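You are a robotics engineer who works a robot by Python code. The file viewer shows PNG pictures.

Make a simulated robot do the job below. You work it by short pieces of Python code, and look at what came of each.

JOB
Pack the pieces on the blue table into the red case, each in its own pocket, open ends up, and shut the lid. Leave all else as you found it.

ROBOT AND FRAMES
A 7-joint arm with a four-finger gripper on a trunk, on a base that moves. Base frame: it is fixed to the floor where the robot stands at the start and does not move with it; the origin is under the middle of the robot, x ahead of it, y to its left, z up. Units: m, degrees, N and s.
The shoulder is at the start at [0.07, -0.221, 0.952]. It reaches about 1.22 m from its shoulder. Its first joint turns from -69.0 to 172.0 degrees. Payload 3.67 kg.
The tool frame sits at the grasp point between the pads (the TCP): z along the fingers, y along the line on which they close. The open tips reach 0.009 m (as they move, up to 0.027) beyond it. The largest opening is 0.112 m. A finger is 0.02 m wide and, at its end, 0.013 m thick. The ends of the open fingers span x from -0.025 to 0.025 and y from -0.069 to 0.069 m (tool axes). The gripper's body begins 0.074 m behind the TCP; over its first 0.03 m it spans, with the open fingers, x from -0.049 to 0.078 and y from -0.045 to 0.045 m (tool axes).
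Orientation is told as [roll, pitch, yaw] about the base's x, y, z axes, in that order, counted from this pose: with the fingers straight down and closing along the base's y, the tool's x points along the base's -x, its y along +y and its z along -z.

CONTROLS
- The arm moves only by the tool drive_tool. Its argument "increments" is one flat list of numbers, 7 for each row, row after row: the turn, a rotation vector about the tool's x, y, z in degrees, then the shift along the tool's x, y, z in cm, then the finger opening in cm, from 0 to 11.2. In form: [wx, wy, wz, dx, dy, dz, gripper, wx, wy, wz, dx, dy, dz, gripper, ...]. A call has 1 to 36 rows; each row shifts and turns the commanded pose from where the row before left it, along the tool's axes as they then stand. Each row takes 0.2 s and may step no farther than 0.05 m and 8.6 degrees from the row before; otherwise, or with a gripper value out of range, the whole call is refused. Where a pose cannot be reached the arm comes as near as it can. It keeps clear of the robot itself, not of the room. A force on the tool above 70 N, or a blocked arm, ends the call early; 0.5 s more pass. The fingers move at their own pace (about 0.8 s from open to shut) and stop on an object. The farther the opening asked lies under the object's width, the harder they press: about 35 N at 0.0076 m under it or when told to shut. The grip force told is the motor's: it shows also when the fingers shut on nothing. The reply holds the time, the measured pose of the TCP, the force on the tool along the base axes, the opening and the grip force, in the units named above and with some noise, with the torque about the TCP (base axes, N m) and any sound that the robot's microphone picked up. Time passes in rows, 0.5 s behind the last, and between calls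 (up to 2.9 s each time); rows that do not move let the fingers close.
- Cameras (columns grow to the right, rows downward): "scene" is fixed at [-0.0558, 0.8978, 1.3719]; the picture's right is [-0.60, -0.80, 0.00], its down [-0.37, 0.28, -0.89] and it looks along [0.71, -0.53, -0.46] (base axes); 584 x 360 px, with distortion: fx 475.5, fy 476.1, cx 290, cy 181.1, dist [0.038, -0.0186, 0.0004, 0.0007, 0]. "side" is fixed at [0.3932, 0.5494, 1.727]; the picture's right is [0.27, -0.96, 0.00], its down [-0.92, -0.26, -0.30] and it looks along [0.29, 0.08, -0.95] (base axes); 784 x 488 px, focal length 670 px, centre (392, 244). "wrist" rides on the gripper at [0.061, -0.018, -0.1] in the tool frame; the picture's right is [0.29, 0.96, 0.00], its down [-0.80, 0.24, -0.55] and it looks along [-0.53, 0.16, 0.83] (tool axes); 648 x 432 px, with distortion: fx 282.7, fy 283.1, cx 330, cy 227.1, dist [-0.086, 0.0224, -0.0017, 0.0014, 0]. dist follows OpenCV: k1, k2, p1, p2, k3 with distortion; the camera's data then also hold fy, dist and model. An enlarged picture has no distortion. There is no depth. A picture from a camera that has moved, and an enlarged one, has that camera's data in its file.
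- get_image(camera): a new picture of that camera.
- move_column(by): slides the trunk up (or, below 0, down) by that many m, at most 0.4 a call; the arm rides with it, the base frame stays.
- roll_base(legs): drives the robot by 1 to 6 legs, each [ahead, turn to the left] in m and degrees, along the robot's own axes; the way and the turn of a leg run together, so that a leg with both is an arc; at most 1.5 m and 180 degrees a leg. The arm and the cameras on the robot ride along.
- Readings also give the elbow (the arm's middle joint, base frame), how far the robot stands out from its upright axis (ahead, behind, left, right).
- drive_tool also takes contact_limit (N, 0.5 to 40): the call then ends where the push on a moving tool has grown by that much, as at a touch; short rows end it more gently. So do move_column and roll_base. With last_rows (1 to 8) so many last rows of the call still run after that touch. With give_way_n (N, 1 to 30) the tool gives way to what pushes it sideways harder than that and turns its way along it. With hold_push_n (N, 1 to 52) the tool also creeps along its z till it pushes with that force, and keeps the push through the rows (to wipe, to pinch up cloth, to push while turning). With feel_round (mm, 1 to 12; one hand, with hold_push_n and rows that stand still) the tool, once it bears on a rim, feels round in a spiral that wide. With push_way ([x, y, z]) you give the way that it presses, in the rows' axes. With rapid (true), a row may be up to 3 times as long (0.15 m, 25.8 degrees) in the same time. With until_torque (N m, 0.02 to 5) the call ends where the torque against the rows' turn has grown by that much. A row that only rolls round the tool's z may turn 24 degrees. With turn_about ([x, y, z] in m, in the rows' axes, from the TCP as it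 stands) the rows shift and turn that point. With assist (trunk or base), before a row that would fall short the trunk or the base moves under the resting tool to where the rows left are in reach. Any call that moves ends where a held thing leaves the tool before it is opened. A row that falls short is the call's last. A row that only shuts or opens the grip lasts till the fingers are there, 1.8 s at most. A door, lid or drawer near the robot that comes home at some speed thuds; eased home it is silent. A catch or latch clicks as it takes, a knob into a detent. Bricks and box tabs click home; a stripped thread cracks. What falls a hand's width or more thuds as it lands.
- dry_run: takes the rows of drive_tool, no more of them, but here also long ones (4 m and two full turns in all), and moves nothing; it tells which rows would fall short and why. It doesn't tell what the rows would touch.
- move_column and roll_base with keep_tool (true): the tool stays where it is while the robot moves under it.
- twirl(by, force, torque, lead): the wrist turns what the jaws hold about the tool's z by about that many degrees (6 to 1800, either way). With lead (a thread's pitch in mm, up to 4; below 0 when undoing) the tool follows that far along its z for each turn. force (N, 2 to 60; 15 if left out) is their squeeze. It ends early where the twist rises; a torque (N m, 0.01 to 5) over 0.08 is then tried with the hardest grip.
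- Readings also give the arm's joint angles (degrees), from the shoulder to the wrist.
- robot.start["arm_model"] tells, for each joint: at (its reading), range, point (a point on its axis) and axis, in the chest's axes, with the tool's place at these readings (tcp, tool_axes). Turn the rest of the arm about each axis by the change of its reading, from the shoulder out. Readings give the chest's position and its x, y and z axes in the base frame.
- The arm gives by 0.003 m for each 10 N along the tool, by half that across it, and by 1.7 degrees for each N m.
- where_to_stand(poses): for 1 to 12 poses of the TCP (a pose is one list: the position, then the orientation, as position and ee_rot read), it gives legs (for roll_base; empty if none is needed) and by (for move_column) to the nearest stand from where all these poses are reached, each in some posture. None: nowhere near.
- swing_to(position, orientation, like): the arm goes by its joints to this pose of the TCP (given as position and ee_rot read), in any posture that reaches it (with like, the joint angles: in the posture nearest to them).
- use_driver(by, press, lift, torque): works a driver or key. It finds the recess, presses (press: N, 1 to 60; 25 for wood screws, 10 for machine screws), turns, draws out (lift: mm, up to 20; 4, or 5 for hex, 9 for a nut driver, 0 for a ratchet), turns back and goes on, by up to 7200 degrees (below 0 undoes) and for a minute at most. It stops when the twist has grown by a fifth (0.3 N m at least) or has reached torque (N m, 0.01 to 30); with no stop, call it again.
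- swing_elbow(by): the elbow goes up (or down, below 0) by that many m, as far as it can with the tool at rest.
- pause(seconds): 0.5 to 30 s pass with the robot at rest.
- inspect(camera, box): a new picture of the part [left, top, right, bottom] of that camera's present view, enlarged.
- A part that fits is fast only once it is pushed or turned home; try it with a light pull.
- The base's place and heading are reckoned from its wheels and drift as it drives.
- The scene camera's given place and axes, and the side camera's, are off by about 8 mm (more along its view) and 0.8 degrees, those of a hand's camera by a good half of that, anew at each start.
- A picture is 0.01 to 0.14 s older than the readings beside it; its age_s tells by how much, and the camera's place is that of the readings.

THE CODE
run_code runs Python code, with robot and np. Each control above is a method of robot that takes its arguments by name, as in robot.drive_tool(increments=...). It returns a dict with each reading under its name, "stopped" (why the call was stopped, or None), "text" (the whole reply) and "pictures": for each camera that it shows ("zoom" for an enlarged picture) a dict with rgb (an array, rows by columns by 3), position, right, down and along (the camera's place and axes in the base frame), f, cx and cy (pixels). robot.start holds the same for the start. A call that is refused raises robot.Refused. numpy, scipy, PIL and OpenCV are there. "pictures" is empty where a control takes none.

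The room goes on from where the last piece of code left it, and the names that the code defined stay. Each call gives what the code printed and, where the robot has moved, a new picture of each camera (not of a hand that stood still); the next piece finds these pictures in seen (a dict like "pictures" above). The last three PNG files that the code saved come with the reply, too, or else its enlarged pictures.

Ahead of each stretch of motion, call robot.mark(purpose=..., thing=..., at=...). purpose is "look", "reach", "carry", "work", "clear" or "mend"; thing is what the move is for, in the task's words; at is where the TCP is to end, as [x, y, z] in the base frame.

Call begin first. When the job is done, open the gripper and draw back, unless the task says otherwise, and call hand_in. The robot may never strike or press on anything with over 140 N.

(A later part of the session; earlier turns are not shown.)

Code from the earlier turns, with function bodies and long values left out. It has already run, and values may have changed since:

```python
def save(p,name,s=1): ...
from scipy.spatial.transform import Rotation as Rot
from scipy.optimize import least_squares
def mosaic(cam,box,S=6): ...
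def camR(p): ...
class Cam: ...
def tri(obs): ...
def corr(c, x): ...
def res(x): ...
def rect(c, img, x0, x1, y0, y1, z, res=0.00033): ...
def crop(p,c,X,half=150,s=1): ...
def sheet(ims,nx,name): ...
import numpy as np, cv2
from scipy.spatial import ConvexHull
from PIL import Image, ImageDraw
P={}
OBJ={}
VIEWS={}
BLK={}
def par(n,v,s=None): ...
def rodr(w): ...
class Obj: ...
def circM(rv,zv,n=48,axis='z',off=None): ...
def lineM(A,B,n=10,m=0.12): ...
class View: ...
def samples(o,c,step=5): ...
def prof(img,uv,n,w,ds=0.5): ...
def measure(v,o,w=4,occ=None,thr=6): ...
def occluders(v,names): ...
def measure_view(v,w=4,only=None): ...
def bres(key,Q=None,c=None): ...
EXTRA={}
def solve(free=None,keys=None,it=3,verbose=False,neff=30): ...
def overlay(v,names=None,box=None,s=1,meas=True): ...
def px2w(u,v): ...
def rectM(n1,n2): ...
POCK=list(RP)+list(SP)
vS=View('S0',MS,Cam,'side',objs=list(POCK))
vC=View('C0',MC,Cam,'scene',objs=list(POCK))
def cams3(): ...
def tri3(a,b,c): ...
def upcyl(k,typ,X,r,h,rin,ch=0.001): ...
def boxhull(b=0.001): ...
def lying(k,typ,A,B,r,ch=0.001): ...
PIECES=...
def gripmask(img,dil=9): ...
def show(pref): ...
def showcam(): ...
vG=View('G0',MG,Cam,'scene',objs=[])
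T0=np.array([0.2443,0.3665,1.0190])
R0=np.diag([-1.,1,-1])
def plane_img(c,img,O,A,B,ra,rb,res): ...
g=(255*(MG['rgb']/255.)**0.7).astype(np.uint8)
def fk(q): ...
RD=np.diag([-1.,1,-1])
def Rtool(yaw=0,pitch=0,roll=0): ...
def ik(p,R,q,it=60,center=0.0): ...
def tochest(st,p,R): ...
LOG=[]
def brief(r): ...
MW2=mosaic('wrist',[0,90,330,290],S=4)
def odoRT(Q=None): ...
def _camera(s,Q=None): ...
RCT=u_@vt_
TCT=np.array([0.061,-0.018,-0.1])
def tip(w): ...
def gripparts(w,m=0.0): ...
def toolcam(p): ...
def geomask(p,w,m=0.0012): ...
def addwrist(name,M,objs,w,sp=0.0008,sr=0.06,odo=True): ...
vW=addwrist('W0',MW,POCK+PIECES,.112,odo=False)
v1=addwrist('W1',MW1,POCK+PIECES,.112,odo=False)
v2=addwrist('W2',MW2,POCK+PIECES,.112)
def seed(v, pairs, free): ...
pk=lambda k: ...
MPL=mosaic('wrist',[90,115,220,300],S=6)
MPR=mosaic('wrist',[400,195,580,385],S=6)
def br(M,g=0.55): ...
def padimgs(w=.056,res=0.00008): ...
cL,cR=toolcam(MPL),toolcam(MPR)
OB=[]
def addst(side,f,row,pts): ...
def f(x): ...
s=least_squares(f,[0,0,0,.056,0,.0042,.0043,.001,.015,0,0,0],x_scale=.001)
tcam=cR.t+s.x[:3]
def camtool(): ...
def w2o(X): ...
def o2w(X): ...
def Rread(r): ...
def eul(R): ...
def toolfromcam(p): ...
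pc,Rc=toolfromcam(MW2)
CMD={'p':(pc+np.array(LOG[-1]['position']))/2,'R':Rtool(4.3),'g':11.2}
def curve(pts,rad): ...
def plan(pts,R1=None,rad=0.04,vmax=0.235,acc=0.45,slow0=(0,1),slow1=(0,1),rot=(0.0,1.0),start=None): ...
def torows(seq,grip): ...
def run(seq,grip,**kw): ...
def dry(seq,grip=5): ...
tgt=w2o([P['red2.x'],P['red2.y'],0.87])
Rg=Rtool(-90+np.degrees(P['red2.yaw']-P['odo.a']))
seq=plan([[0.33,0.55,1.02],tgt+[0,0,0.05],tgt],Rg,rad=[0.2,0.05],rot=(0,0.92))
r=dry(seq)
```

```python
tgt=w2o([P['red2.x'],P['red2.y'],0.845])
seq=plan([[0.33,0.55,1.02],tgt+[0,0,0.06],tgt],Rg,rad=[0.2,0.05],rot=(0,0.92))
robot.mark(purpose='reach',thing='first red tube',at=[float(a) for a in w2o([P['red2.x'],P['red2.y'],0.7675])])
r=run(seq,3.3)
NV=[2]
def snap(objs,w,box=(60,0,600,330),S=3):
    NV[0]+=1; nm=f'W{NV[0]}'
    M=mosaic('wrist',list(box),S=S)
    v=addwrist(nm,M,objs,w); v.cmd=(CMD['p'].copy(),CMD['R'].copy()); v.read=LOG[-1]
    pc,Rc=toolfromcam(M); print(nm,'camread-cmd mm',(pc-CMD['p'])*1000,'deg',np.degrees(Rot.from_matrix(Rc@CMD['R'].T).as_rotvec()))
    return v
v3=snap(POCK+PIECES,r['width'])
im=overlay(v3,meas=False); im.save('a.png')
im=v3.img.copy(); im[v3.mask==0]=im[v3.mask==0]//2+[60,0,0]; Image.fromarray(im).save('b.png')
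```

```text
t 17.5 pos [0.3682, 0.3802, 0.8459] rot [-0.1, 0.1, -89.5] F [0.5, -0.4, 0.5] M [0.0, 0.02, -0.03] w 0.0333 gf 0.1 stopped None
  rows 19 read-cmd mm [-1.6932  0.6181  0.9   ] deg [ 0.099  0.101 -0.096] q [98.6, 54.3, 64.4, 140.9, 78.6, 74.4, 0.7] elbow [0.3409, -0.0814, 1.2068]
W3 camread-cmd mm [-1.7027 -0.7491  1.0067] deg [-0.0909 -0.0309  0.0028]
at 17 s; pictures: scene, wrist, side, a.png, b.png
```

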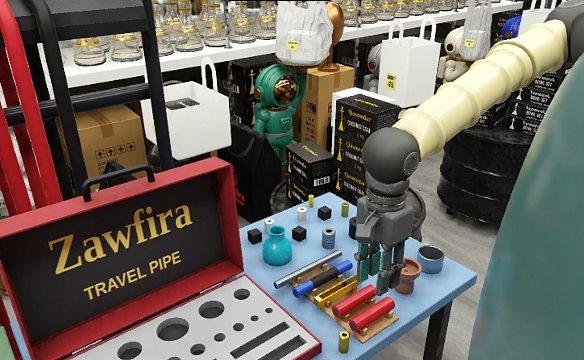

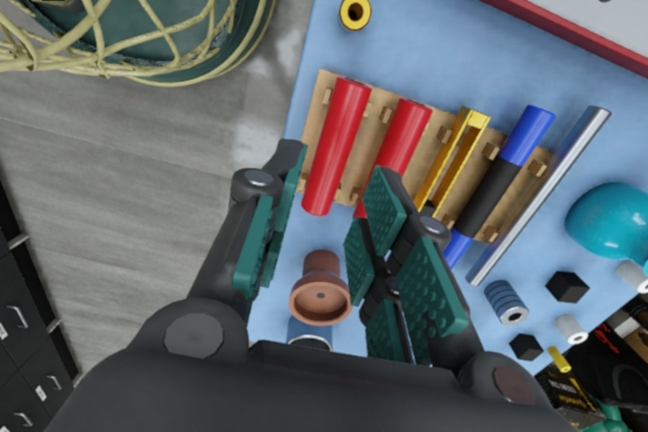

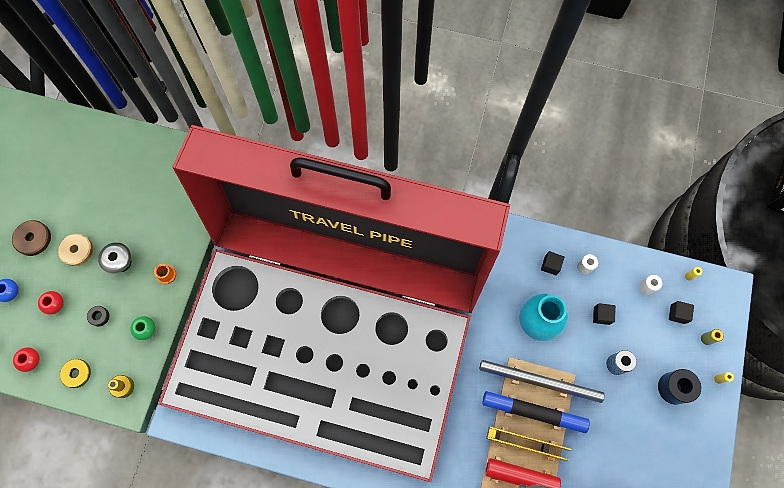

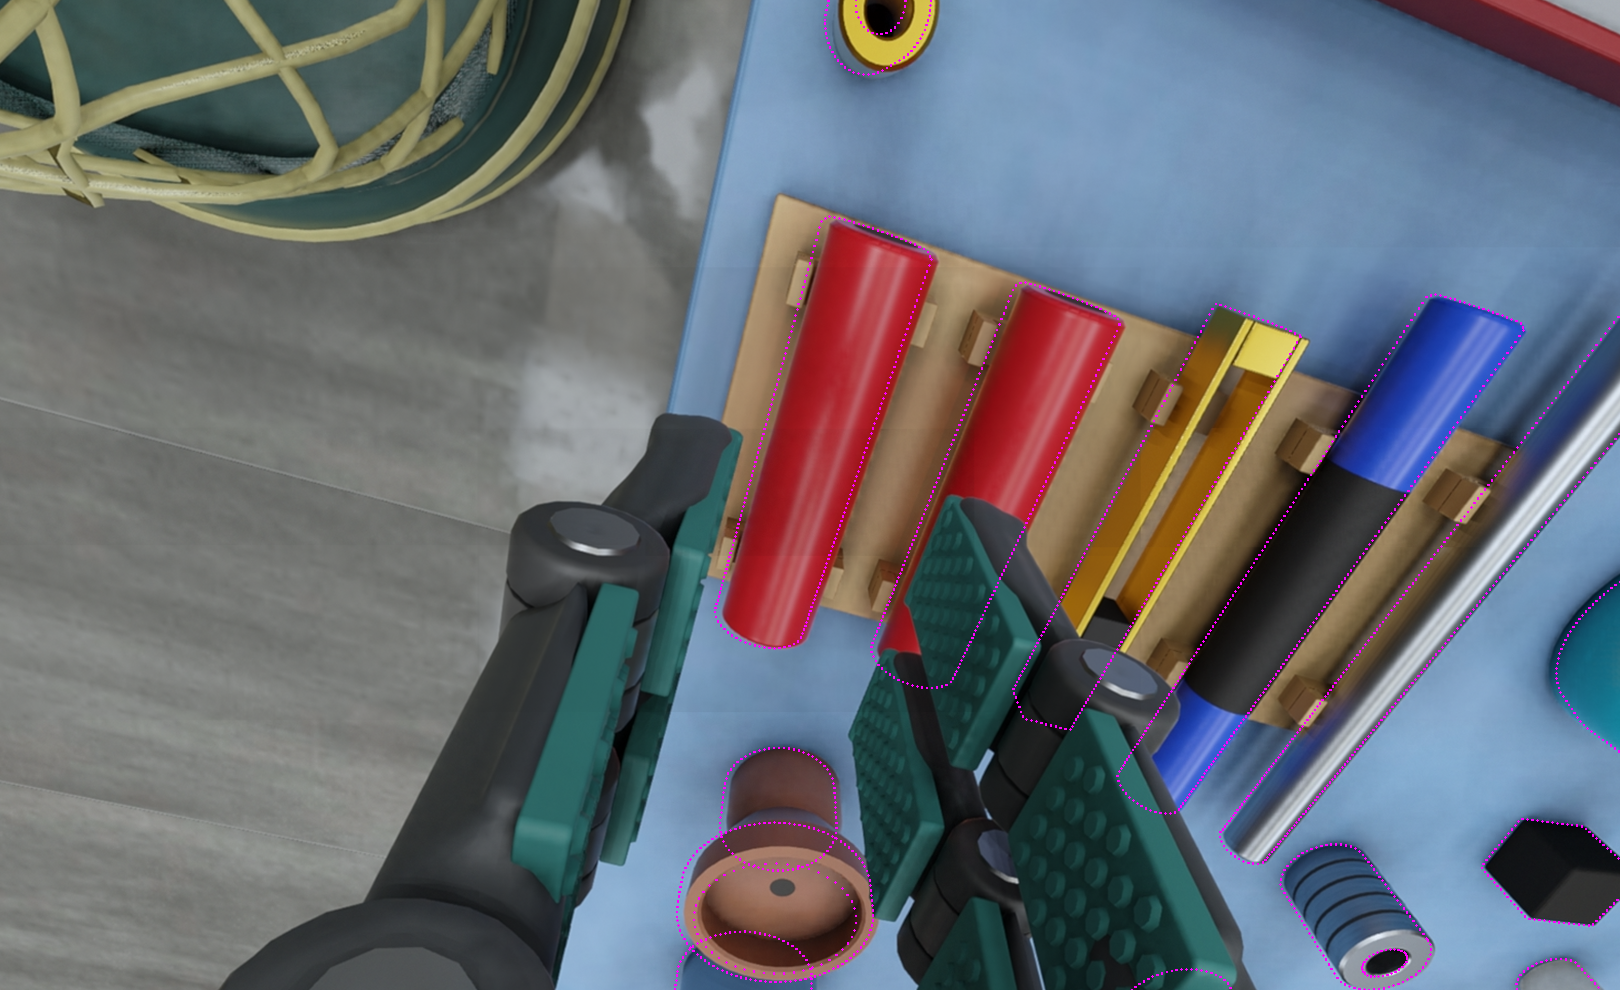

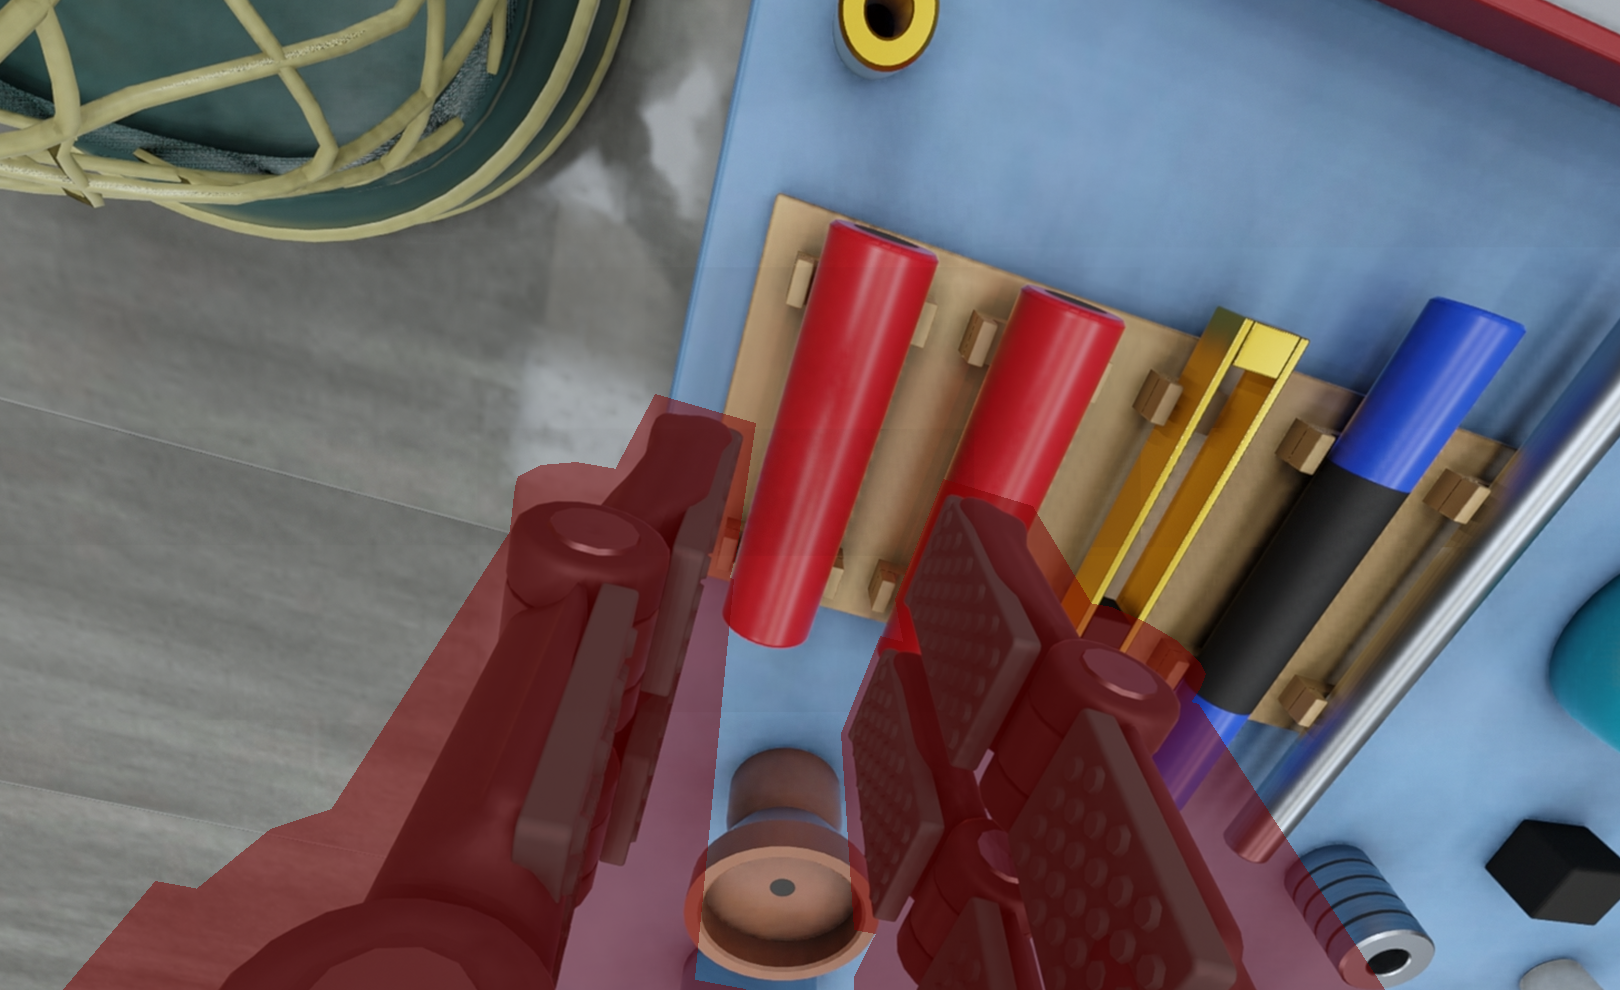

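```python
def gripparts(w,m=0.0):
    parts=[]; tp=tip(w); ky,kz=w/2+.0126,tp-.0478
    for s in(-1,1):
        for f in(-1,1):
            parts.append([[f*x,s*y,z] for x in(.005-m,.025+m) for y in(w/2-m,w/2+.012+m) for z in(tp-.046,tp+m-.0005)])
            parts.append([[f*x,s*(ky+(.0075+m)*np.cos(a)),kz+(.0075+m)*np.sin(a)] for x in(.003-m,.0265+m) for a in np.arange(0,6.28,.5)])
            d=np.array([ky-.028,kz+.0765]);d/=np.linalg.norm(d);n=np.array([d[1],-d[0]])
            parts.append([[f*x,s*(c[0]+k*n[0]),c[1]+k*n[1]] for x in(.005-m,.025+m) for c in(np.array([.028,-.0765])+d*.01,np.array([ky,kz])-d*.006) for k in(-.009-m,.005+m)])
        parts.append([[x,s*(.028+(.0065+m)*np.cos(a)),-.0765+(.0065+m)*np.sin(a)] for x in(-.03,.029+m) for a in np.arange(0,6.28,.5)])
    parts.append([[x,y,z] for x in(-.035,.032+m) for y in(-.036-m,.036+m) for z in(-.079+m,-.105)])
    return [np.array(p) for p in parts]
def actual(v):
    c=v.camera(); tc=toolcam(v.p); R=c.R@tc.R.T
    return c.t-R@tc.t,R
def register(v,ws=(10,6,4,3),only=None):
    for w in ws:
        measure_view(v,w,only); solve(free=lambda n:n.startswith(v.own+'.'),keys=[k for k in BLK if k[0]==v.name],it=2)
def report(v):
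    p,R=actual(v); Ro,to=odoRT(); po=w2o(p); Rr=Ro.T@R
    ks=[k for k in BLK if k[0]==v.name]; r=np.concatenate([bres(k) for k in ks])
    print(v.name,'world',p,'eul',eul(R),'| act-cmd mm',(po-v.cmd[0])*1000,'deg',np.degrees(Rot.from_matrix(Rr@v.cmd[1].T).as_rotvec()),'n',len(r),'med',round(float(np.median(np.abs(r))),2))
v3.mask=geomask(v3.p,v3.w); register(v3); report(v3)
ix,C=solve(it=2); measure_view(v3,3); ix,C=solve(it=2); report(v3)
show(['zt','zf','odo','W3','red2','red1','tongs','blue','stem']); showcam(); print(camtool())
overlay(v3,meas=True).save('a.png')
```

```text
W3 world [0.3674 0.3676 0.8476] eul [ -0.0871   0.0148 -89.6543] | act-cmd mm [-3.2373 -0.7139  2.6098] deg [ 0.0139  0.0872 -0.0492] n 1164 med 0.37
W3 world [0.3677 0.3679 0.8467] eul [ -0.0426  -0.0208 -89.655 ] | act-cmd mm [-1.8353 -0.9034  1.6777] deg [-0.0212  0.0424 -0.0164] n 1173 med 0.33
zt {'zt': 719.37} []
zf {'zf': 743.42} []
odo {'x': 0.13, 'y': -11.32, 'a': -4.09} []
W3 {'0': 1.22, '3': 0.02, '1': 1.28, '4': -0.27, '2': -0.34, '5': 0.78} []
red2 {'x': 371.09, 'y': 368.51, 'z': 743.47, 'yaw': 0.44} [('W0', 124, 0.15), ('W1', 95, 0.32), ('W2', 115, 0.28), ('W3', 204, 0.4)]
red1 {'x': 415.97, 'y': 368.86, 'z': 743.59, 'yaw': 0.49} [('W0', 128, 0.33), ('W1', 91, 0.29), ('W2', 57, 0.36), ('W3', 121, 0.48)]
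tongs {'x': 461.69, 'y': 369.36, 'z': 729.61, 'yaw': 0.51, 'a': 7.7, 'b': 58.04, 'h': 14.9} [('W0', 130, 0.28), ('W1', 92, 1.16), ('W2', 13, 0.54), ('W3', 131, 0.83)]
blue {'x': 505.9, 'y': 369.52, 'z': 741.76, 'yaw': 0.48, 'r': 10.45, 'l': 74.85} [('W0', 131, 0.22), ('W1', 115, 0.29), ('W2', 29, 0.31), ('W3', 160, 0.23)]
stem {'x': 550.88, 'y': 369.86, 'z': 739.33, 'yaw': 0.45, 'r': 7.87, 'l': 89.82} [('W0', 90, 0.06), ('W1', 110, 0.09), ('W2', 33, 0.08), ('W3', 189, 0.19)]
side [-0.0215  0.1825 -0.0658] [-3.1002 -0.5747  7.9777]
scene [0.2488 0.8499 0.5841] [ 3.1442  6.0861 -9.7554]
wrist [0.1934 0.4539 0.0868] [-0.2994 -2.5004 -4.0895]
[ 0.0651 -0.0195 -0.102 ]
at 17 s; pictures: a.png
```

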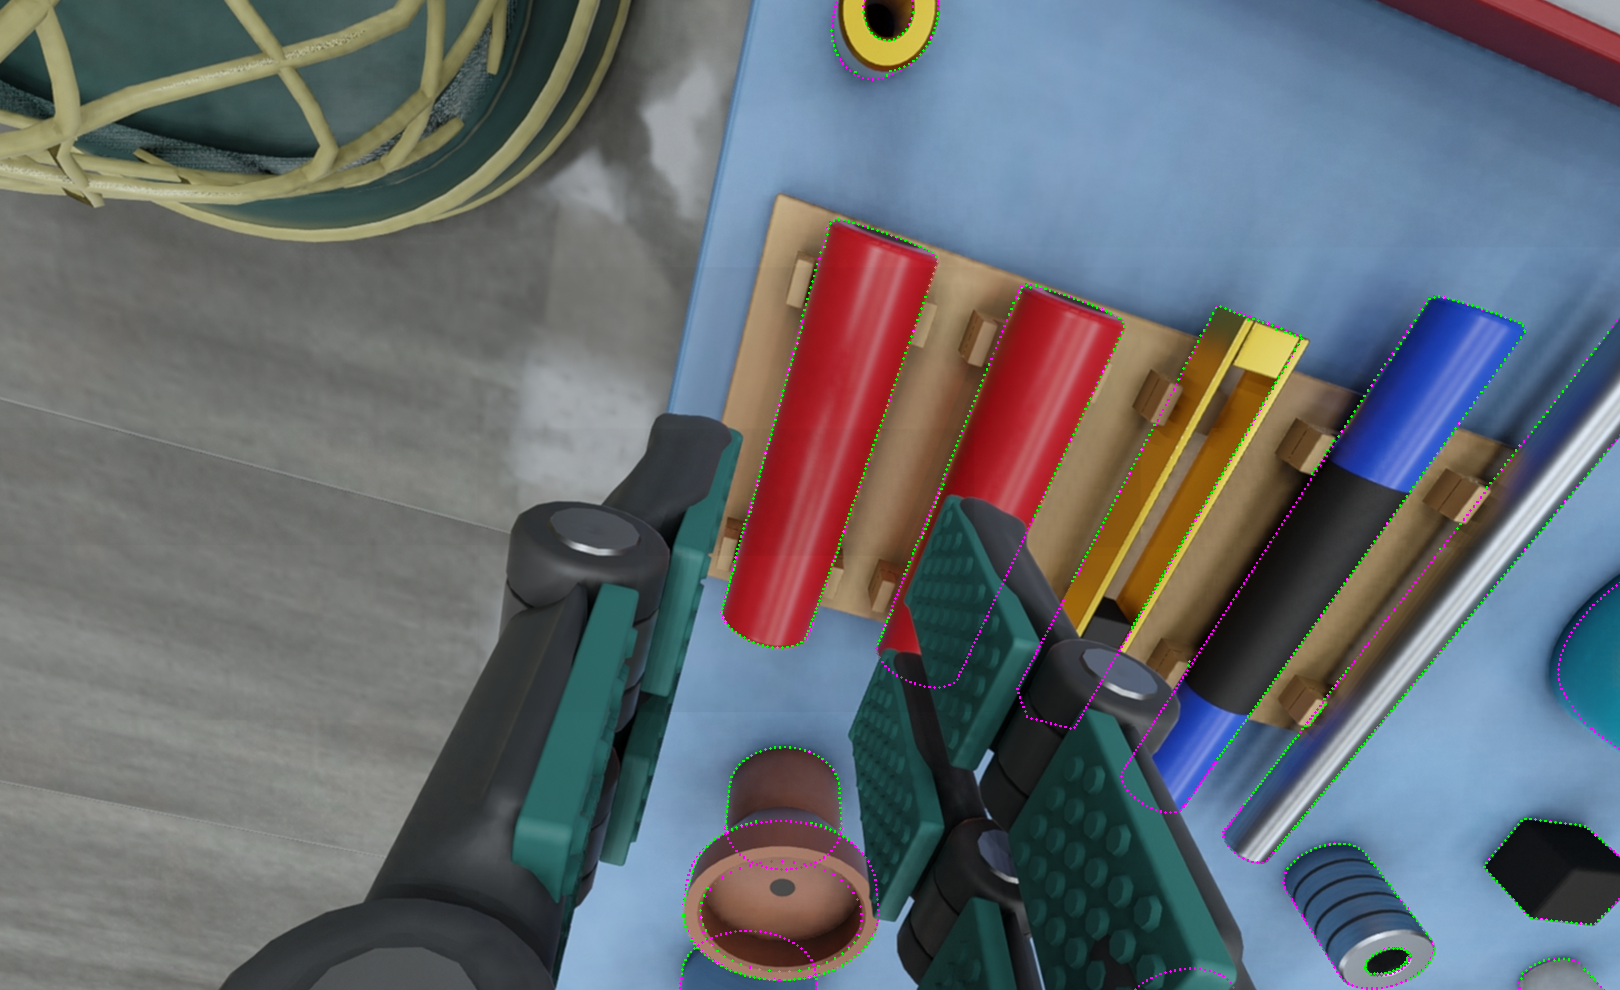

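```python
ERR={'p':np.zeros(3),'r':np.zeros(3)}
def seterr(v):
    p,R=actual(v); Ro,to=odoRT(); ERR['p']=w2o(p)-v.cmd[0]; ERR['r']=Rot.from_matrix(Ro.T@R@v.cmd[1].T).as_rotvec()
def cp(X): return w2o(X)-ERR['p']
def cR_(R): return rodr(-ERR['r'])@odoRT()[0].T@R
def wpose(p=None,R=None):
    p=CMD['p'] if p is None else p; R=CMD['R'] if R is None else R
    return o2w(p+ERR['p']),odoRT()[0]@rodr(ERR['r'])@R
def boxpts(lo,hi): return np.array([[x,y,z] for x in(lo[0],hi[0]) for y in(lo[1],hi[1]) for z in(lo[2],hi[2])],float)
def case2w(X):
    # case frame: origin at pocket P5 centre, z from foam top
    return np.atleast_2d(X)@rodr([0,0,P['cyaw']]).T+[P['P5.x'],P['P5.y'],P['zf']]
LIDANG=[96.5]
def fixed():
    F={'table':boxpts([.33,.08,.6],[.81,.9,P['zt']]),'foam':case2w(boxpts([-.189,-.0385,-.024],[.049,.361,0])),
       'wallN':case2w(boxpts([-.191,-.0405,-.024],[-.186,.361,.004])),'wallR':case2w(boxpts([-.191,-.0405,-.024],[.049,-.0355,.004])),'wallL':case2w(boxpts([-.191,.356,-.024],[.049,.361,.004])),'wallF':case2w(boxpts([.044,-.0405,-.024],[.052,.361,.006]))}
    L=boxpts([-.242,-.0405,0],[0,.361,.064])@rodr([0,np.radians(LIDANG[0]),0]).T+[.0505,0,.004]; F['lid']=case2w(L)
    F['rack']=boxpts([.345,.318,.7],[.578,.42,P['zt']+.004])
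    for s in (-1,1): F[f'blocks{s}']=boxpts([.353,.369+s*.035-.0055,.7],[.57,.369+s*.035+.0055,P['zt']+.0185])
    return F
def densify(q,step=0.003):
    h=ConvexHull(q); out=[q]
    for a,b,c in q[h.simplices]:
        for u,v in((a,b),(b,c),(c,a)):
            n=int(np.linalg.norm(u-v)/step)
            if n>1: out.append(u+(v-u)*np.linspace(0,1,n)[:,None])
    X=np.concatenate(out); return X[np.unique(np.round(X/0.0012).astype(int),axis=0,return_index=True)[1]]
GC={}
def gcloud(w):
    k=round(w,3)
    if k not in GC:
        ps=[]
        tp=tip(w)
        for s in(-1,1):
            for f in(-1,1): ps.append(densify(boxpts([f*.005,s*w/2,tp-.046],[f*.025,s*(w/2+.013),tp])))
        ps+= [densify(p,0.01) for i,p in enumerate(gripparts(w)) if i%7 not in(0,3) or i==14]
        ps.append(densify(boxpts([-.049,-.045,-.074],[.078,.045,-.14]),0.01)); ps.append(densify(boxpts([-.05,-.05,-.14],[.05,.05,-.27]),0.02))
        GC[k]=np.concatenate(ps)
    return GC[k]
def check(seq,w,held=None,skip=(),sub=4,show_n=4):
    """held: points in the tool frame"""
    O={k:v for k,v in fixed().items()}
    for k in PIECES: O[k]=OBJ[k].world(OBJ[k].hull)
    E={k:ConvexHull(v).equations for k,v in O.items() if k not in skip}
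    best={}; p0,R0_=CMD['p'],CMD['R']
    for i,(p1,R1,*_) in enumerate(seq):
        G=gcloud(w[i] if hasattr(w,'__len__') else w)
        for t in np.arange(1,sub+1)/sub:
            p,R=wpose(p0+(p1-p0)*t,R1)
            for tag,Q in(('hand',G),('held',held)):
                if Q is None: continue
                X=Q@R.T+p; lo,hi=X.min(0),X.max(0)
                for k,e in E.items():
                    if (O[k].min(0)>hi+.02).any() or (O[k].max(0)<lo-.02).any(): continue
                    m=((X>O[k].min(0)-.02)&(X<O[k].max(0)+.02)).all(1)
                    if not m.any(): continue
                    d=(X[m]@e[:,:3].T+e[:,3]).max(1).min()
                    if d<best.get((tag,k),(1,))[0]: best[(tag,k)]=(d,i)
        p0=p1
    out=sorted(best.items(),key=lambda a:a[1][0])
    print('clearance mm:',[(f'{a[0]}-{a[1]}',round(float(b[0])*1000,1),b[1]) for a,b in out[:show_n]],'rows',len(seq))
    return out
def hold(n=1): return [(CMD['p'].copy(),CMD['R'].copy(),0)]*n
def fl(X): return [round(float(a),4) for a in X]
seterr(v3)
k='red2'; G=np.array([P[k+'.x'],P[k+'.y'],P[k+'.z']-0.004+tip(.025)])
seq=plan([cp(G+[0,0,.035]),cp(G)],cR_(Rtool(-90+np.degrees(P[k+'.yaw']))),rad=0.02,slow1=(.02,.06),rot=(0,.6))
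out=check(seq,.0333)
if out[0][1][0]>0.0015:
    robot.mark(purpose='reach',thing='first red tube',at=fl(cp(G)))
    r=run(seq+[seq[-1]]*2,[3.3]*(len(seq)+1)+[2.0]); print(r['text'])
    v4=snap(PIECES,0.025); register(v4,only=[k for k in PIECES if k!='red2']); report(v4)
    overlay(v4,meas=True).save('a.png')
```

```text
clearance mm: [('hand-red1', 2.9, 5), ('hand-blocks-1', 3.9, 5), ('hand-red2', 4.3, 5), ('hand-blocks1', 4.8, 5)] rows 6
t 20.5 pos [0.3726, 0.3806, 0.7653] rot [-0.1, 0.1, -89.4] F [0.0, -0.2, 0.0] M [0.01, -0.01, 0.04] w 0.0242 gf 18.0 stopped None
  rows 8 read-cmd mm [-0.6982  0.3926  0.8791] deg [ 0.0777  0.1435 -0.0883] q [91.7, 51.8, 60.0, 136.9, 69.1, 70.0, 2.2] elbow [0.3587, -0.0674, 1.1606]
time: 20.5
position: [0.3726, 0.3806, 0.7653]
ee_rot: [-0.1, 0.1, -89.4]
contact_force: [0.0, -0.2, 0.0]
mean force: [0.17, -0.17, 0.07]
moment: [0.01, -0.01, 0.04]
width: 0.0242
gripper_force: 18.0
joint angles: [91.7, 51.8, 60.0, 136.9, 69.1, 70.0, 2.2]
elbow: [0.3587, -0.0674, 1.1606]
joints allow a turn about the tool's z of: [170.0, -330.0]
trunk travel left (down, up): [-0.618, 0.222]
robot x, y, heading: [-0.1011, 0.5144, 4.4]
stands out: [0.528, 0.28, 0.3, 0.702]
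chest position: [-0.1008, 0.5123, 1.1703]
chest axes: [[0.9973, 0.0737, -0.0002], [-0.0737, 0.9973, 0.0004], [0.0003, -0.0004, 1.0]]
W4 camread-cmd mm [-1.6662 -0.4547  0.1648] deg [-0.0428  0.1575 -0.0931]
W4 world [0.3708 0.3696 0.7644] eul [ -0.0412  -0.0692 -89.6002] | act-cmd mm [-2.1109  0.1365  0.0133] deg [-0.0909  0.0828 -0.0541] n 534 med 0.67
at 21 s; pictures: scene, wrist, side, a.png
```

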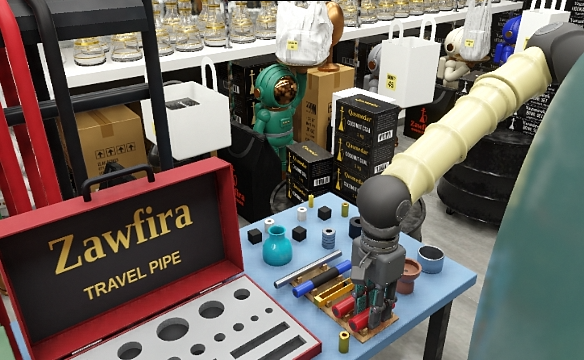

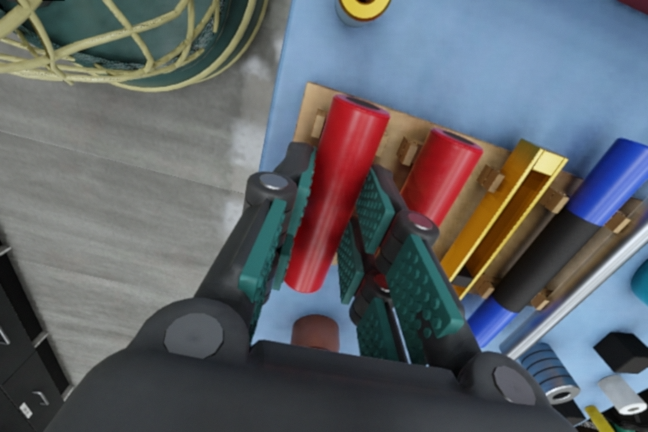

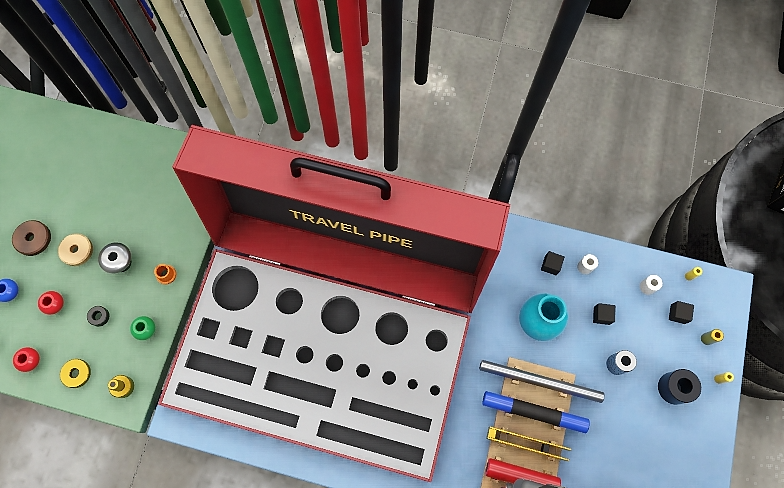

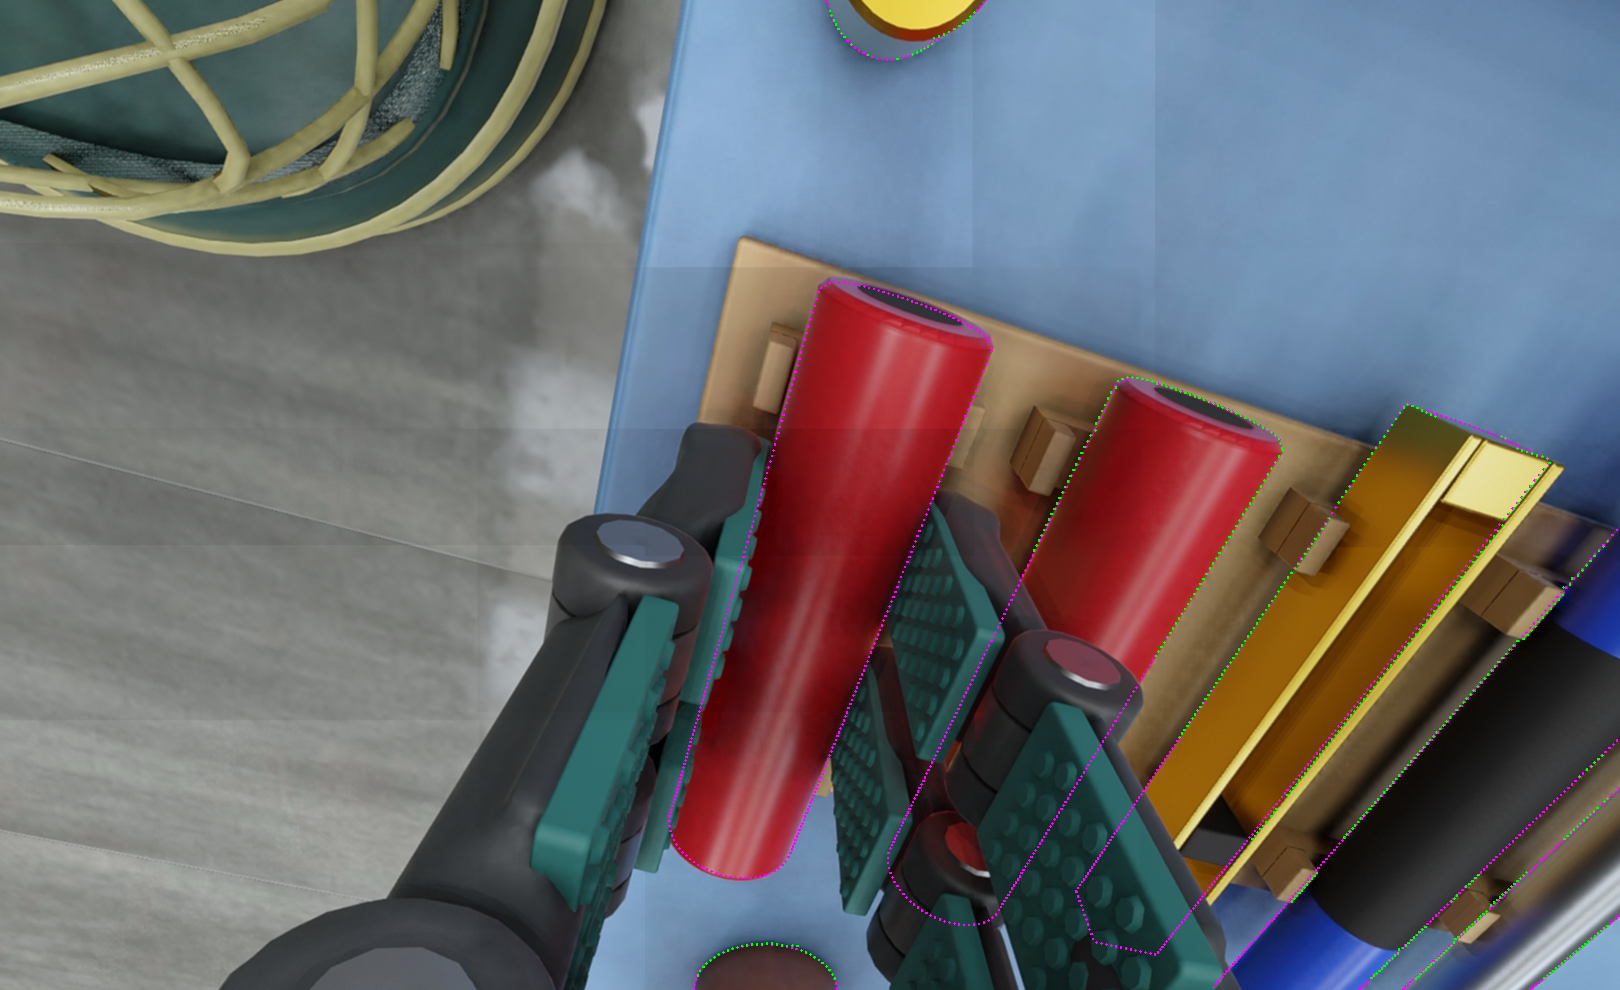

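```python
P['tongs.z']=P['zt']+.012;P['tongs.h']=.017;P['tongs.a']=.008;P['tongs.x']+=0.0005
for w in (8,5,3):
    for v in (vS,vC,vW,v1,v3,v4): measure_view(v,w,only=['tongs'])
    solve(free=lambda n:n.startswith('tongs'),keys=[k for k in BLK if k[1]=='tongs'],it=2)
register(v4,(4,3),only=[k for k in PIECES if k!='red2']); ix,C=solve(it=2); report(v3); report(v4); show(['tongs','zt','zf','odo'])
HELD={}
def objpose(o):
    x,y,z,a=[P[n] if n else 0. for n in o.pose]; R=rodr([0,0,a])
    if o.tilt: R=R@rodr([P[o.tilt[0]],P[o.tilt[1]],0])
    return np.array([x,y,z]),R
def take(k,parts=None,pose=None):
    parts=parts or [k]; p,R=pose or wpose(); po,Ro=objpose(OBJ[parts[0]])
    HELD.clear(); HELD.update(k=k,parts=parts,t=R.T@(po-p),R=R.T@Ro)
    loc=[densify((OBJ[q].world(OBJ[q].hull)-po)@Ro,0.004) for q in parts]; HELD['loc']=np.concatenate(loc)
    for q in parts: PIECES.remove(q)
    print('in hand mm',HELD['t']*1000)
def heldpts(): return HELD['loc']@HELD['R'].T+HELD['t']
def toolfor(po,Ro):
    R=Ro@HELD['R'].T; return np.array(po)-R@HELD['t'],R
seterr(v4); take('red2')
pt,Rt=toolfor([P['L1.x'],P['L1.y'],P['zf']+P['red.r']+0.006],rodr([0,0,P['cyaw']]))
p0,_=wpose(); zc=p0[2]+0.06
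seq=plan([cp([p0[0],p0[1],zc]),cp([pt[0],pt[1],zc]),cp(pt)],cR_(Rt),rad=[(.04,.06),(.06,.03)],slow0=(.012,.06),slow1=(.012,.05),rot=(-.04,-.02))
out=check(seq,.0242,heldpts(),show_n=8); dry(seq,2.0);
```

```text
W3 world [0.3677 0.368  0.8466] eul [ -0.0409  -0.0344 -89.6525] | act-cmd mm [-1.6563 -1.1282  1.5668] deg [-0.0348  0.0406 -0.0301] n 1170 med 0.23
W4 world [0.3709 0.3696 0.7645] eul [ -0.0928  -0.0138 -89.5931] | act-cmd mm [-1.9061 -0.1241  0.0963] deg [-0.0361  0.1351 -0.063 ] n 553 med 0.32
tongs {'x': 461.69, 'y': 369.46, 'z': 729.57, 'yaw': 0.48, 'a': 7.63, 'b': 57.72, 'h': 17.87} [('W1', 94, 0.4), ('W2', 13, 1.73), ('W3', 128, 0.26), ('W4', 185, 0.2)]
zt {'zt': 719.29} []
zf {'zf': 743.36} []
odo {'x': -0.05, 'y': -10.98, 'a': -3.82} []
in hand mm [-1.0192  0.2921 21.0843]
clearance mm: [('held-blocks1', -4.8, 0), ('held-blocks-1', -4.0, 0), ('hand-blocks1', 3.7, 0), ('hand-blocks-1', 4.9, 0), ('held-foam', 6.0, 15), ('hand-red1', 7.6, 0), ('held-rack', 9.6, 0), ('hand-foam', 12.8, 15)] rows 16
16 every row is in reach
at 21 s; pictures: scene, wrist, side
```

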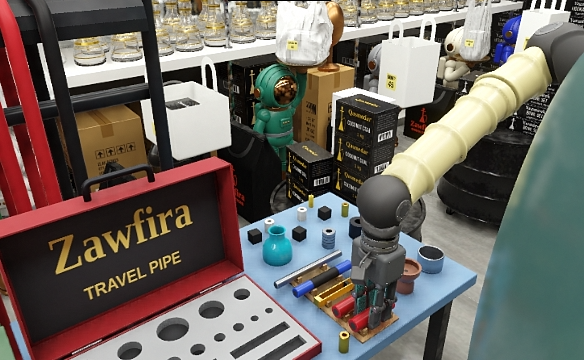

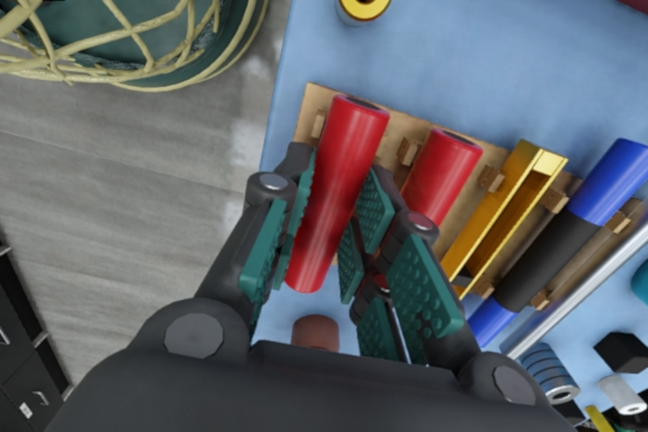

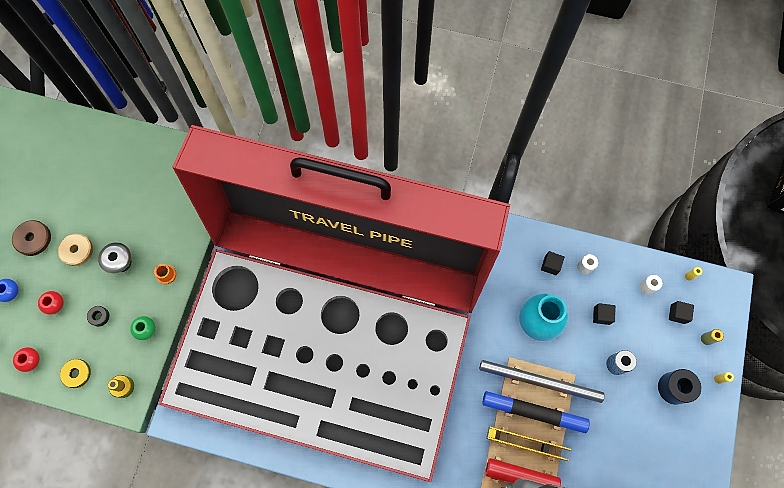

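```python
robot.mark(purpose='carry',thing='first red tube to its pocket',at=fl(cp(pt-[0,0,0.014])))
r=run(seq,2.0)
def inst(tag,po,Ro,stilt=1.5,sp=(.002,.002,.0015),syaw=2):
    names=[]
    a=np.arctan2(Ro[1,0],Ro[0,0]); tl=Rot.from_matrix(rodr([0,0,-a])@Ro).as_rotvec()
    for n,val,s in (('x',po[0],sp[0]),('y',po[1],sp[1]),('z',po[2],sp[2]),('yaw',a,np.radians(syaw)),('ta',tl[0],np.radians(stilt)),('tb',tl[1],np.radians(stilt))): par(f'{tag}.{n}',val,s)
    for q in HELD['parts']:
        o=OBJ[q]; nm=tag if q==HELD['parts'][0] else tag+q
        Obj(nm,tuple(f'{tag}.{n}' for n in('x','y','z','yaw')),o.shape,o.curves,o.hull,o.kind,tilt=(f'{tag}.ta',f'{tag}.tb')); names.append(nm)
    return names
def hover(pocket,w,box=(130,0,600,330),S=3,stilt=1.5,dz=None):
    v=snap(POCK+PIECES,w,box,S); pc,Rc=toolfromcam(v.p)
    def setheld():
        p,R=actual(v); return inst(f"{HELD['k']}@{v.name}",p+R@HELD['t'],R@HELD['R'],stilt)
    hn=setheld(); v.objs=POCK+PIECES+hn; v.hn=hn
    for w_ in (14,8,5,3):
        measure_view(v,w_,only=POCK); solve(free=lambda n:n.startswith(v.own+'.'),keys=[k for k in BLK if k[0]==v.name and k[1] in POCK],it=2); setheld()
    fitheld(v); return v
def fitheld(v,ws=(10,6,4,3)):
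    hn=v.hn
    for w_ in ws:
        measure_view(v,w_,only=hn); ks=[k for k in BLK if k[0]==v.name and k[1] in hn]
        ix,C=solve(free=lambda n:n.startswith(hn[0]+'.'),keys=ks,it=2)
    p,R=actual(v); po,Ro=objpose(OBJ[hn[0]]); t=R.T@(po-p)
    report(v); r=np.concatenate([bres(k) for k in ks])
    print('held: t',t*1000,'was',HELD['t']*1000,'drot',np.degrees(Rot.from_matrix(R.T@Ro@HELD['R'].T).as_rotvec()),'n',len(r),'med',np.median(np.abs(r)).round(2),'sd',np.sqrt(np.diag(C))*1000)
    v.ht,v.hR=t,R.T@Ro
def offs(v,pocket):
    po,Ro=objpose(OBJ[v.hn[0]]); print('piece-pocket mm',(po-pk(pocket))*1000,'eul',Rot.from_matrix(Ro).as_euler('xyz',degrees=True),'case yaw',np.degrees(P['cyaw']))
v=hover('L1',r['width']); offs(v,'L1'); overlay(v).save('a.png')
```

```text
t 24.3 pos [0.445, 0.8316, 0.7821] rot [-0.1, 0.1, -89.4] F [-0.4, -0.3, -0.1] M [0.05, 0.02, 0.02] w 0.0242 gf 17.2 stopped None
  rows 16 read-cmd mm [-0.9509 -0.9111 -0.6583] deg [ 0.0777  0.1435 -0.0807] q [88.1, -0.3, 73.9, 95.9, 86.4, 74.1, 10.7] elbow [0.4998, 0.3729, 1.14]
W5 camread-cmd mm [-0.4278 -0.7484 -0.7227] deg [ 0.0279  0.0802 -0.1267]
W5 world [0.4473 0.8194 0.7829] eul [ -0.0759   0.0369 -89.5971] | act-cmd mm [ 0.1013 -2.2964  0.1912] deg [ 0.0148  0.1187 -0.0593] n 283 med 0.12
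held: t [-0.1134 -0.4425 19.4995] was [-1.0192  0.2921 21.0843] drot [ 0.0303 -0.1215  0.2689] n 132 med 0.13 sd [ 0.0468  0.0428  0.1796  1.1846  4.4934 25.6659]
piece-pocket mm [ 1.2664 -1.2616 20.0935] eul [-0.0712  0.0133  0.1877] case yaw 0.4527370778904691
at 24 s; pictures: scene, wrist, side, a.png
```

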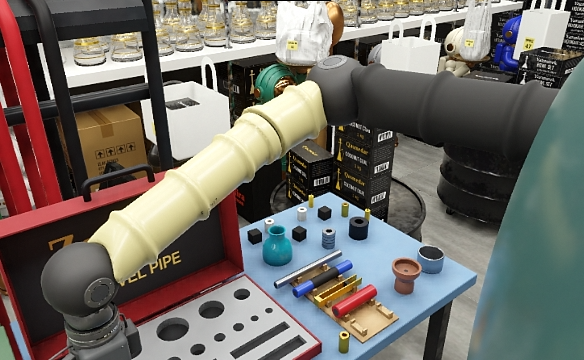

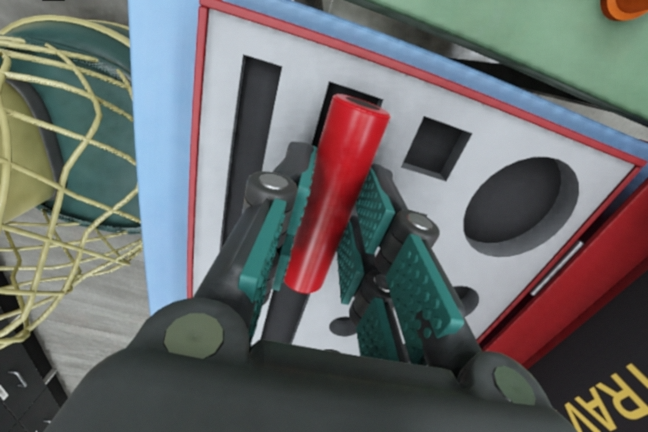

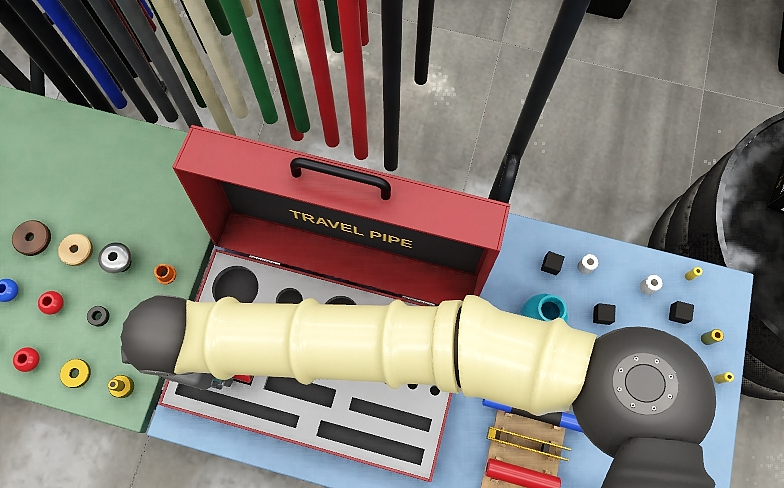

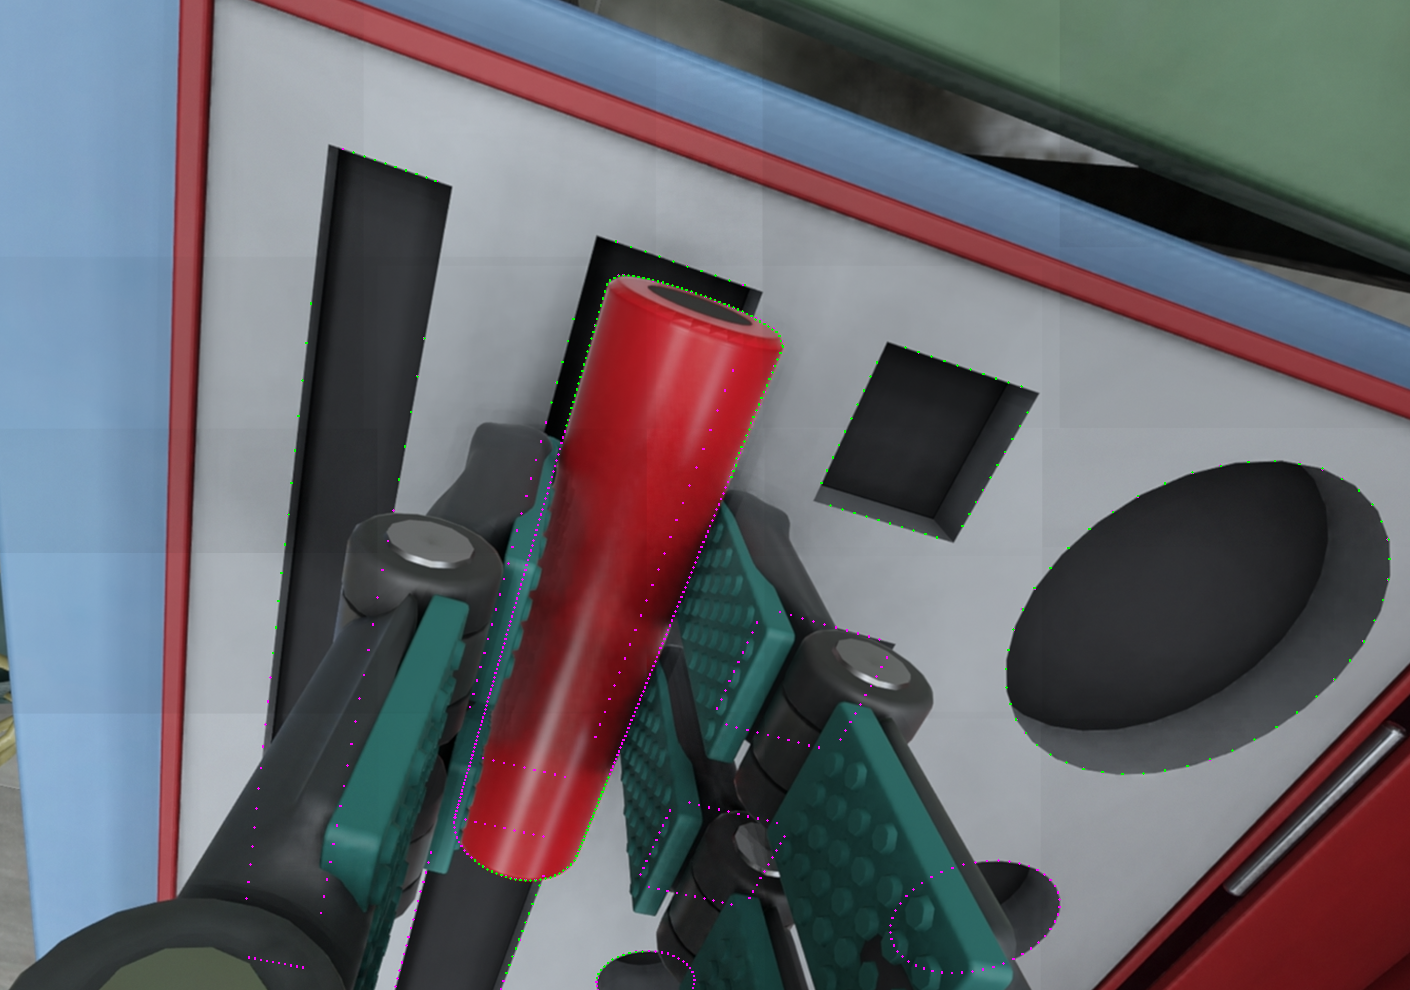

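```python
v5=v
def lyinghull():
    return np.concatenate([circM([1,0,0,0],[0,s,-s,0],64,axis='y') for s in(-1,1)]+[circM([1,0,-1,0],[0,s,0,0],64,axis='y') for s in(-1,1)])
for typ in ('red','blue','stem'): par(typ+'.c',.001,.0005)
for nm,typ in (('red1','red'),('red2','red'),('blue','blue'),('stem','stem'),(v5.hn[0],'red')):
    OBJ[nm].shape=[typ+'.r',typ+'.l',typ+'.c']; OBJ[nm].hull=lyinghull()
for it in range(3):
    for vv in VIEWS.values():
        if vv.objs: measure_view(vv,4,only=['red1','red2','blue','stem',v5.hn[0]])
    ix,C=solve(it=2)
show(['red','red2','red1','blue','stem','zt','zf','odo','L1']); showcam(); print(camtool())
for vv in (v3,v4,v5): report(vv)
p,R=actual(v4); print('in hand at W4',R.T@(objpose(OBJ['red2'])[0]-p)*1000)
fitheld(v5,(3,)); offs(v5,'L1')
sheet([overlay(v4,['red2'],box=(780,250,1020,450),s=3),overlay(v5,v5.hn,box=(570,250,810,450),s=3),overlay(v4,['red2'],box=(620,720,860,920),s=3),overlay(v5,v5.hn,box=(410,720,650,920),s=3)],2,'a.png')
```

```text
red {'r': 12.42, 'l': 49.91, 'c': 0.95} []
red2 {'x': 371.21, 'y': 368.83, 'z': 743.04, 'yaw': 0.44} [('W1', 95, 0.53), ('W2', 119, 0.23), ('W3', 206, 0.34), ('W4', 126, 1.68)]
red1 {'x': 416.34, 'y': 369.02, 'z': 742.8, 'yaw': 0.57} [('W1', 91, 0.37), ('W2', 56, 0.33), ('W3', 116, 0.33), ('W4', 106, 0.42)]
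blue {'x': 506.39, 'y': 369.77, 'z': 740.9, 'yaw': 0.56, 'r': 10.48, 'l': 75.0, 'c': 1.16} [('W1', 115, 0.26), ('W2', 29, 0.33), ('W3', 159, 0.17), ('W4', 124, 0.47)]
stem {'x': 551.44, 'y': 370.17, 'z': 738.43, 'yaw': 0.52, 'r': 7.9, 'l': 89.95, 'c': 1.05} [('W1', 110, 0.08), ('W2', 33, 0.05), ('W3', 196, 0.16), ('W4', 75, 0.36)]
zt {'zt': 718.52} []
zf {'zf': 742.62} []
odo {'x': 0.02, 'y': -11.06, 'a': -3.46} []
L1 {'x': 445.48, 'y': 821.15, 'a': 13.35, 'b': 50.8} [('S0', 68, 0.07), ('W2', 67, 0.32), ('W5', 15, 0.08)]
side [-0.0235  0.1566 -0.1256] [-3.2983 -0.9604  7.6943]
scene [0.2435 0.7919 0.5538] [  3.4171   6.4134 -10.4142]
wrist [0.19   0.4951 0.033 ] [-0.2706 -2.589  -3.8861]
[ 0.065  -0.0195 -0.1018]
W3 world [0.3678 0.3681 0.8463] eul [ -0.0352  -0.0273 -89.6543] | act-cmd mm [-1.6931 -0.8636  1.2645] deg [-0.0277  0.0349 -0.0522] n 1173 med 0.22
W4 world [0.3711 0.3697 0.7641] eul [ -0.0913  -0.0083 -89.5618] | act-cmd mm [-1.847   0.1123 -0.355 ] deg [-0.0306  0.1336 -0.0522] n 676 med 0.41
W5 world [0.4471 0.8201 0.7825] eul [ -0.0603   0.0382 -89.5962] | act-cmd mm [-0.0507 -1.5763 -0.2088] deg [ 0.0163  0.1031 -0.0788] n 283 med 0.11
in hand at W4 [-0.8757  0.1801 21.0306]
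W5 world [0.4471 0.8201 0.7825] eul [ -0.0603   0.0382 -89.5962] | act-cmd mm [-0.0507 -1.5763 -0.2088] deg [ 0.0163  0.1031 -0.0788] n 283 med 0.11
held: t [-0.2305 -0.2811 19.8789] was [-1.0192  0.2921 21.0843] drot [-0.0111  0.0049  0.1884] n 132 med 0.16 sd [ 0.0462  0.0431  0.1869  1.228   4.674  25.6629]
piece-pocket mm [ 1.2845 -1.3101 20.0457] eul [ 0.0567 -0.0436  0.2689] case yaw 0.496670340306656
at 24 s; pictures: a.png
```

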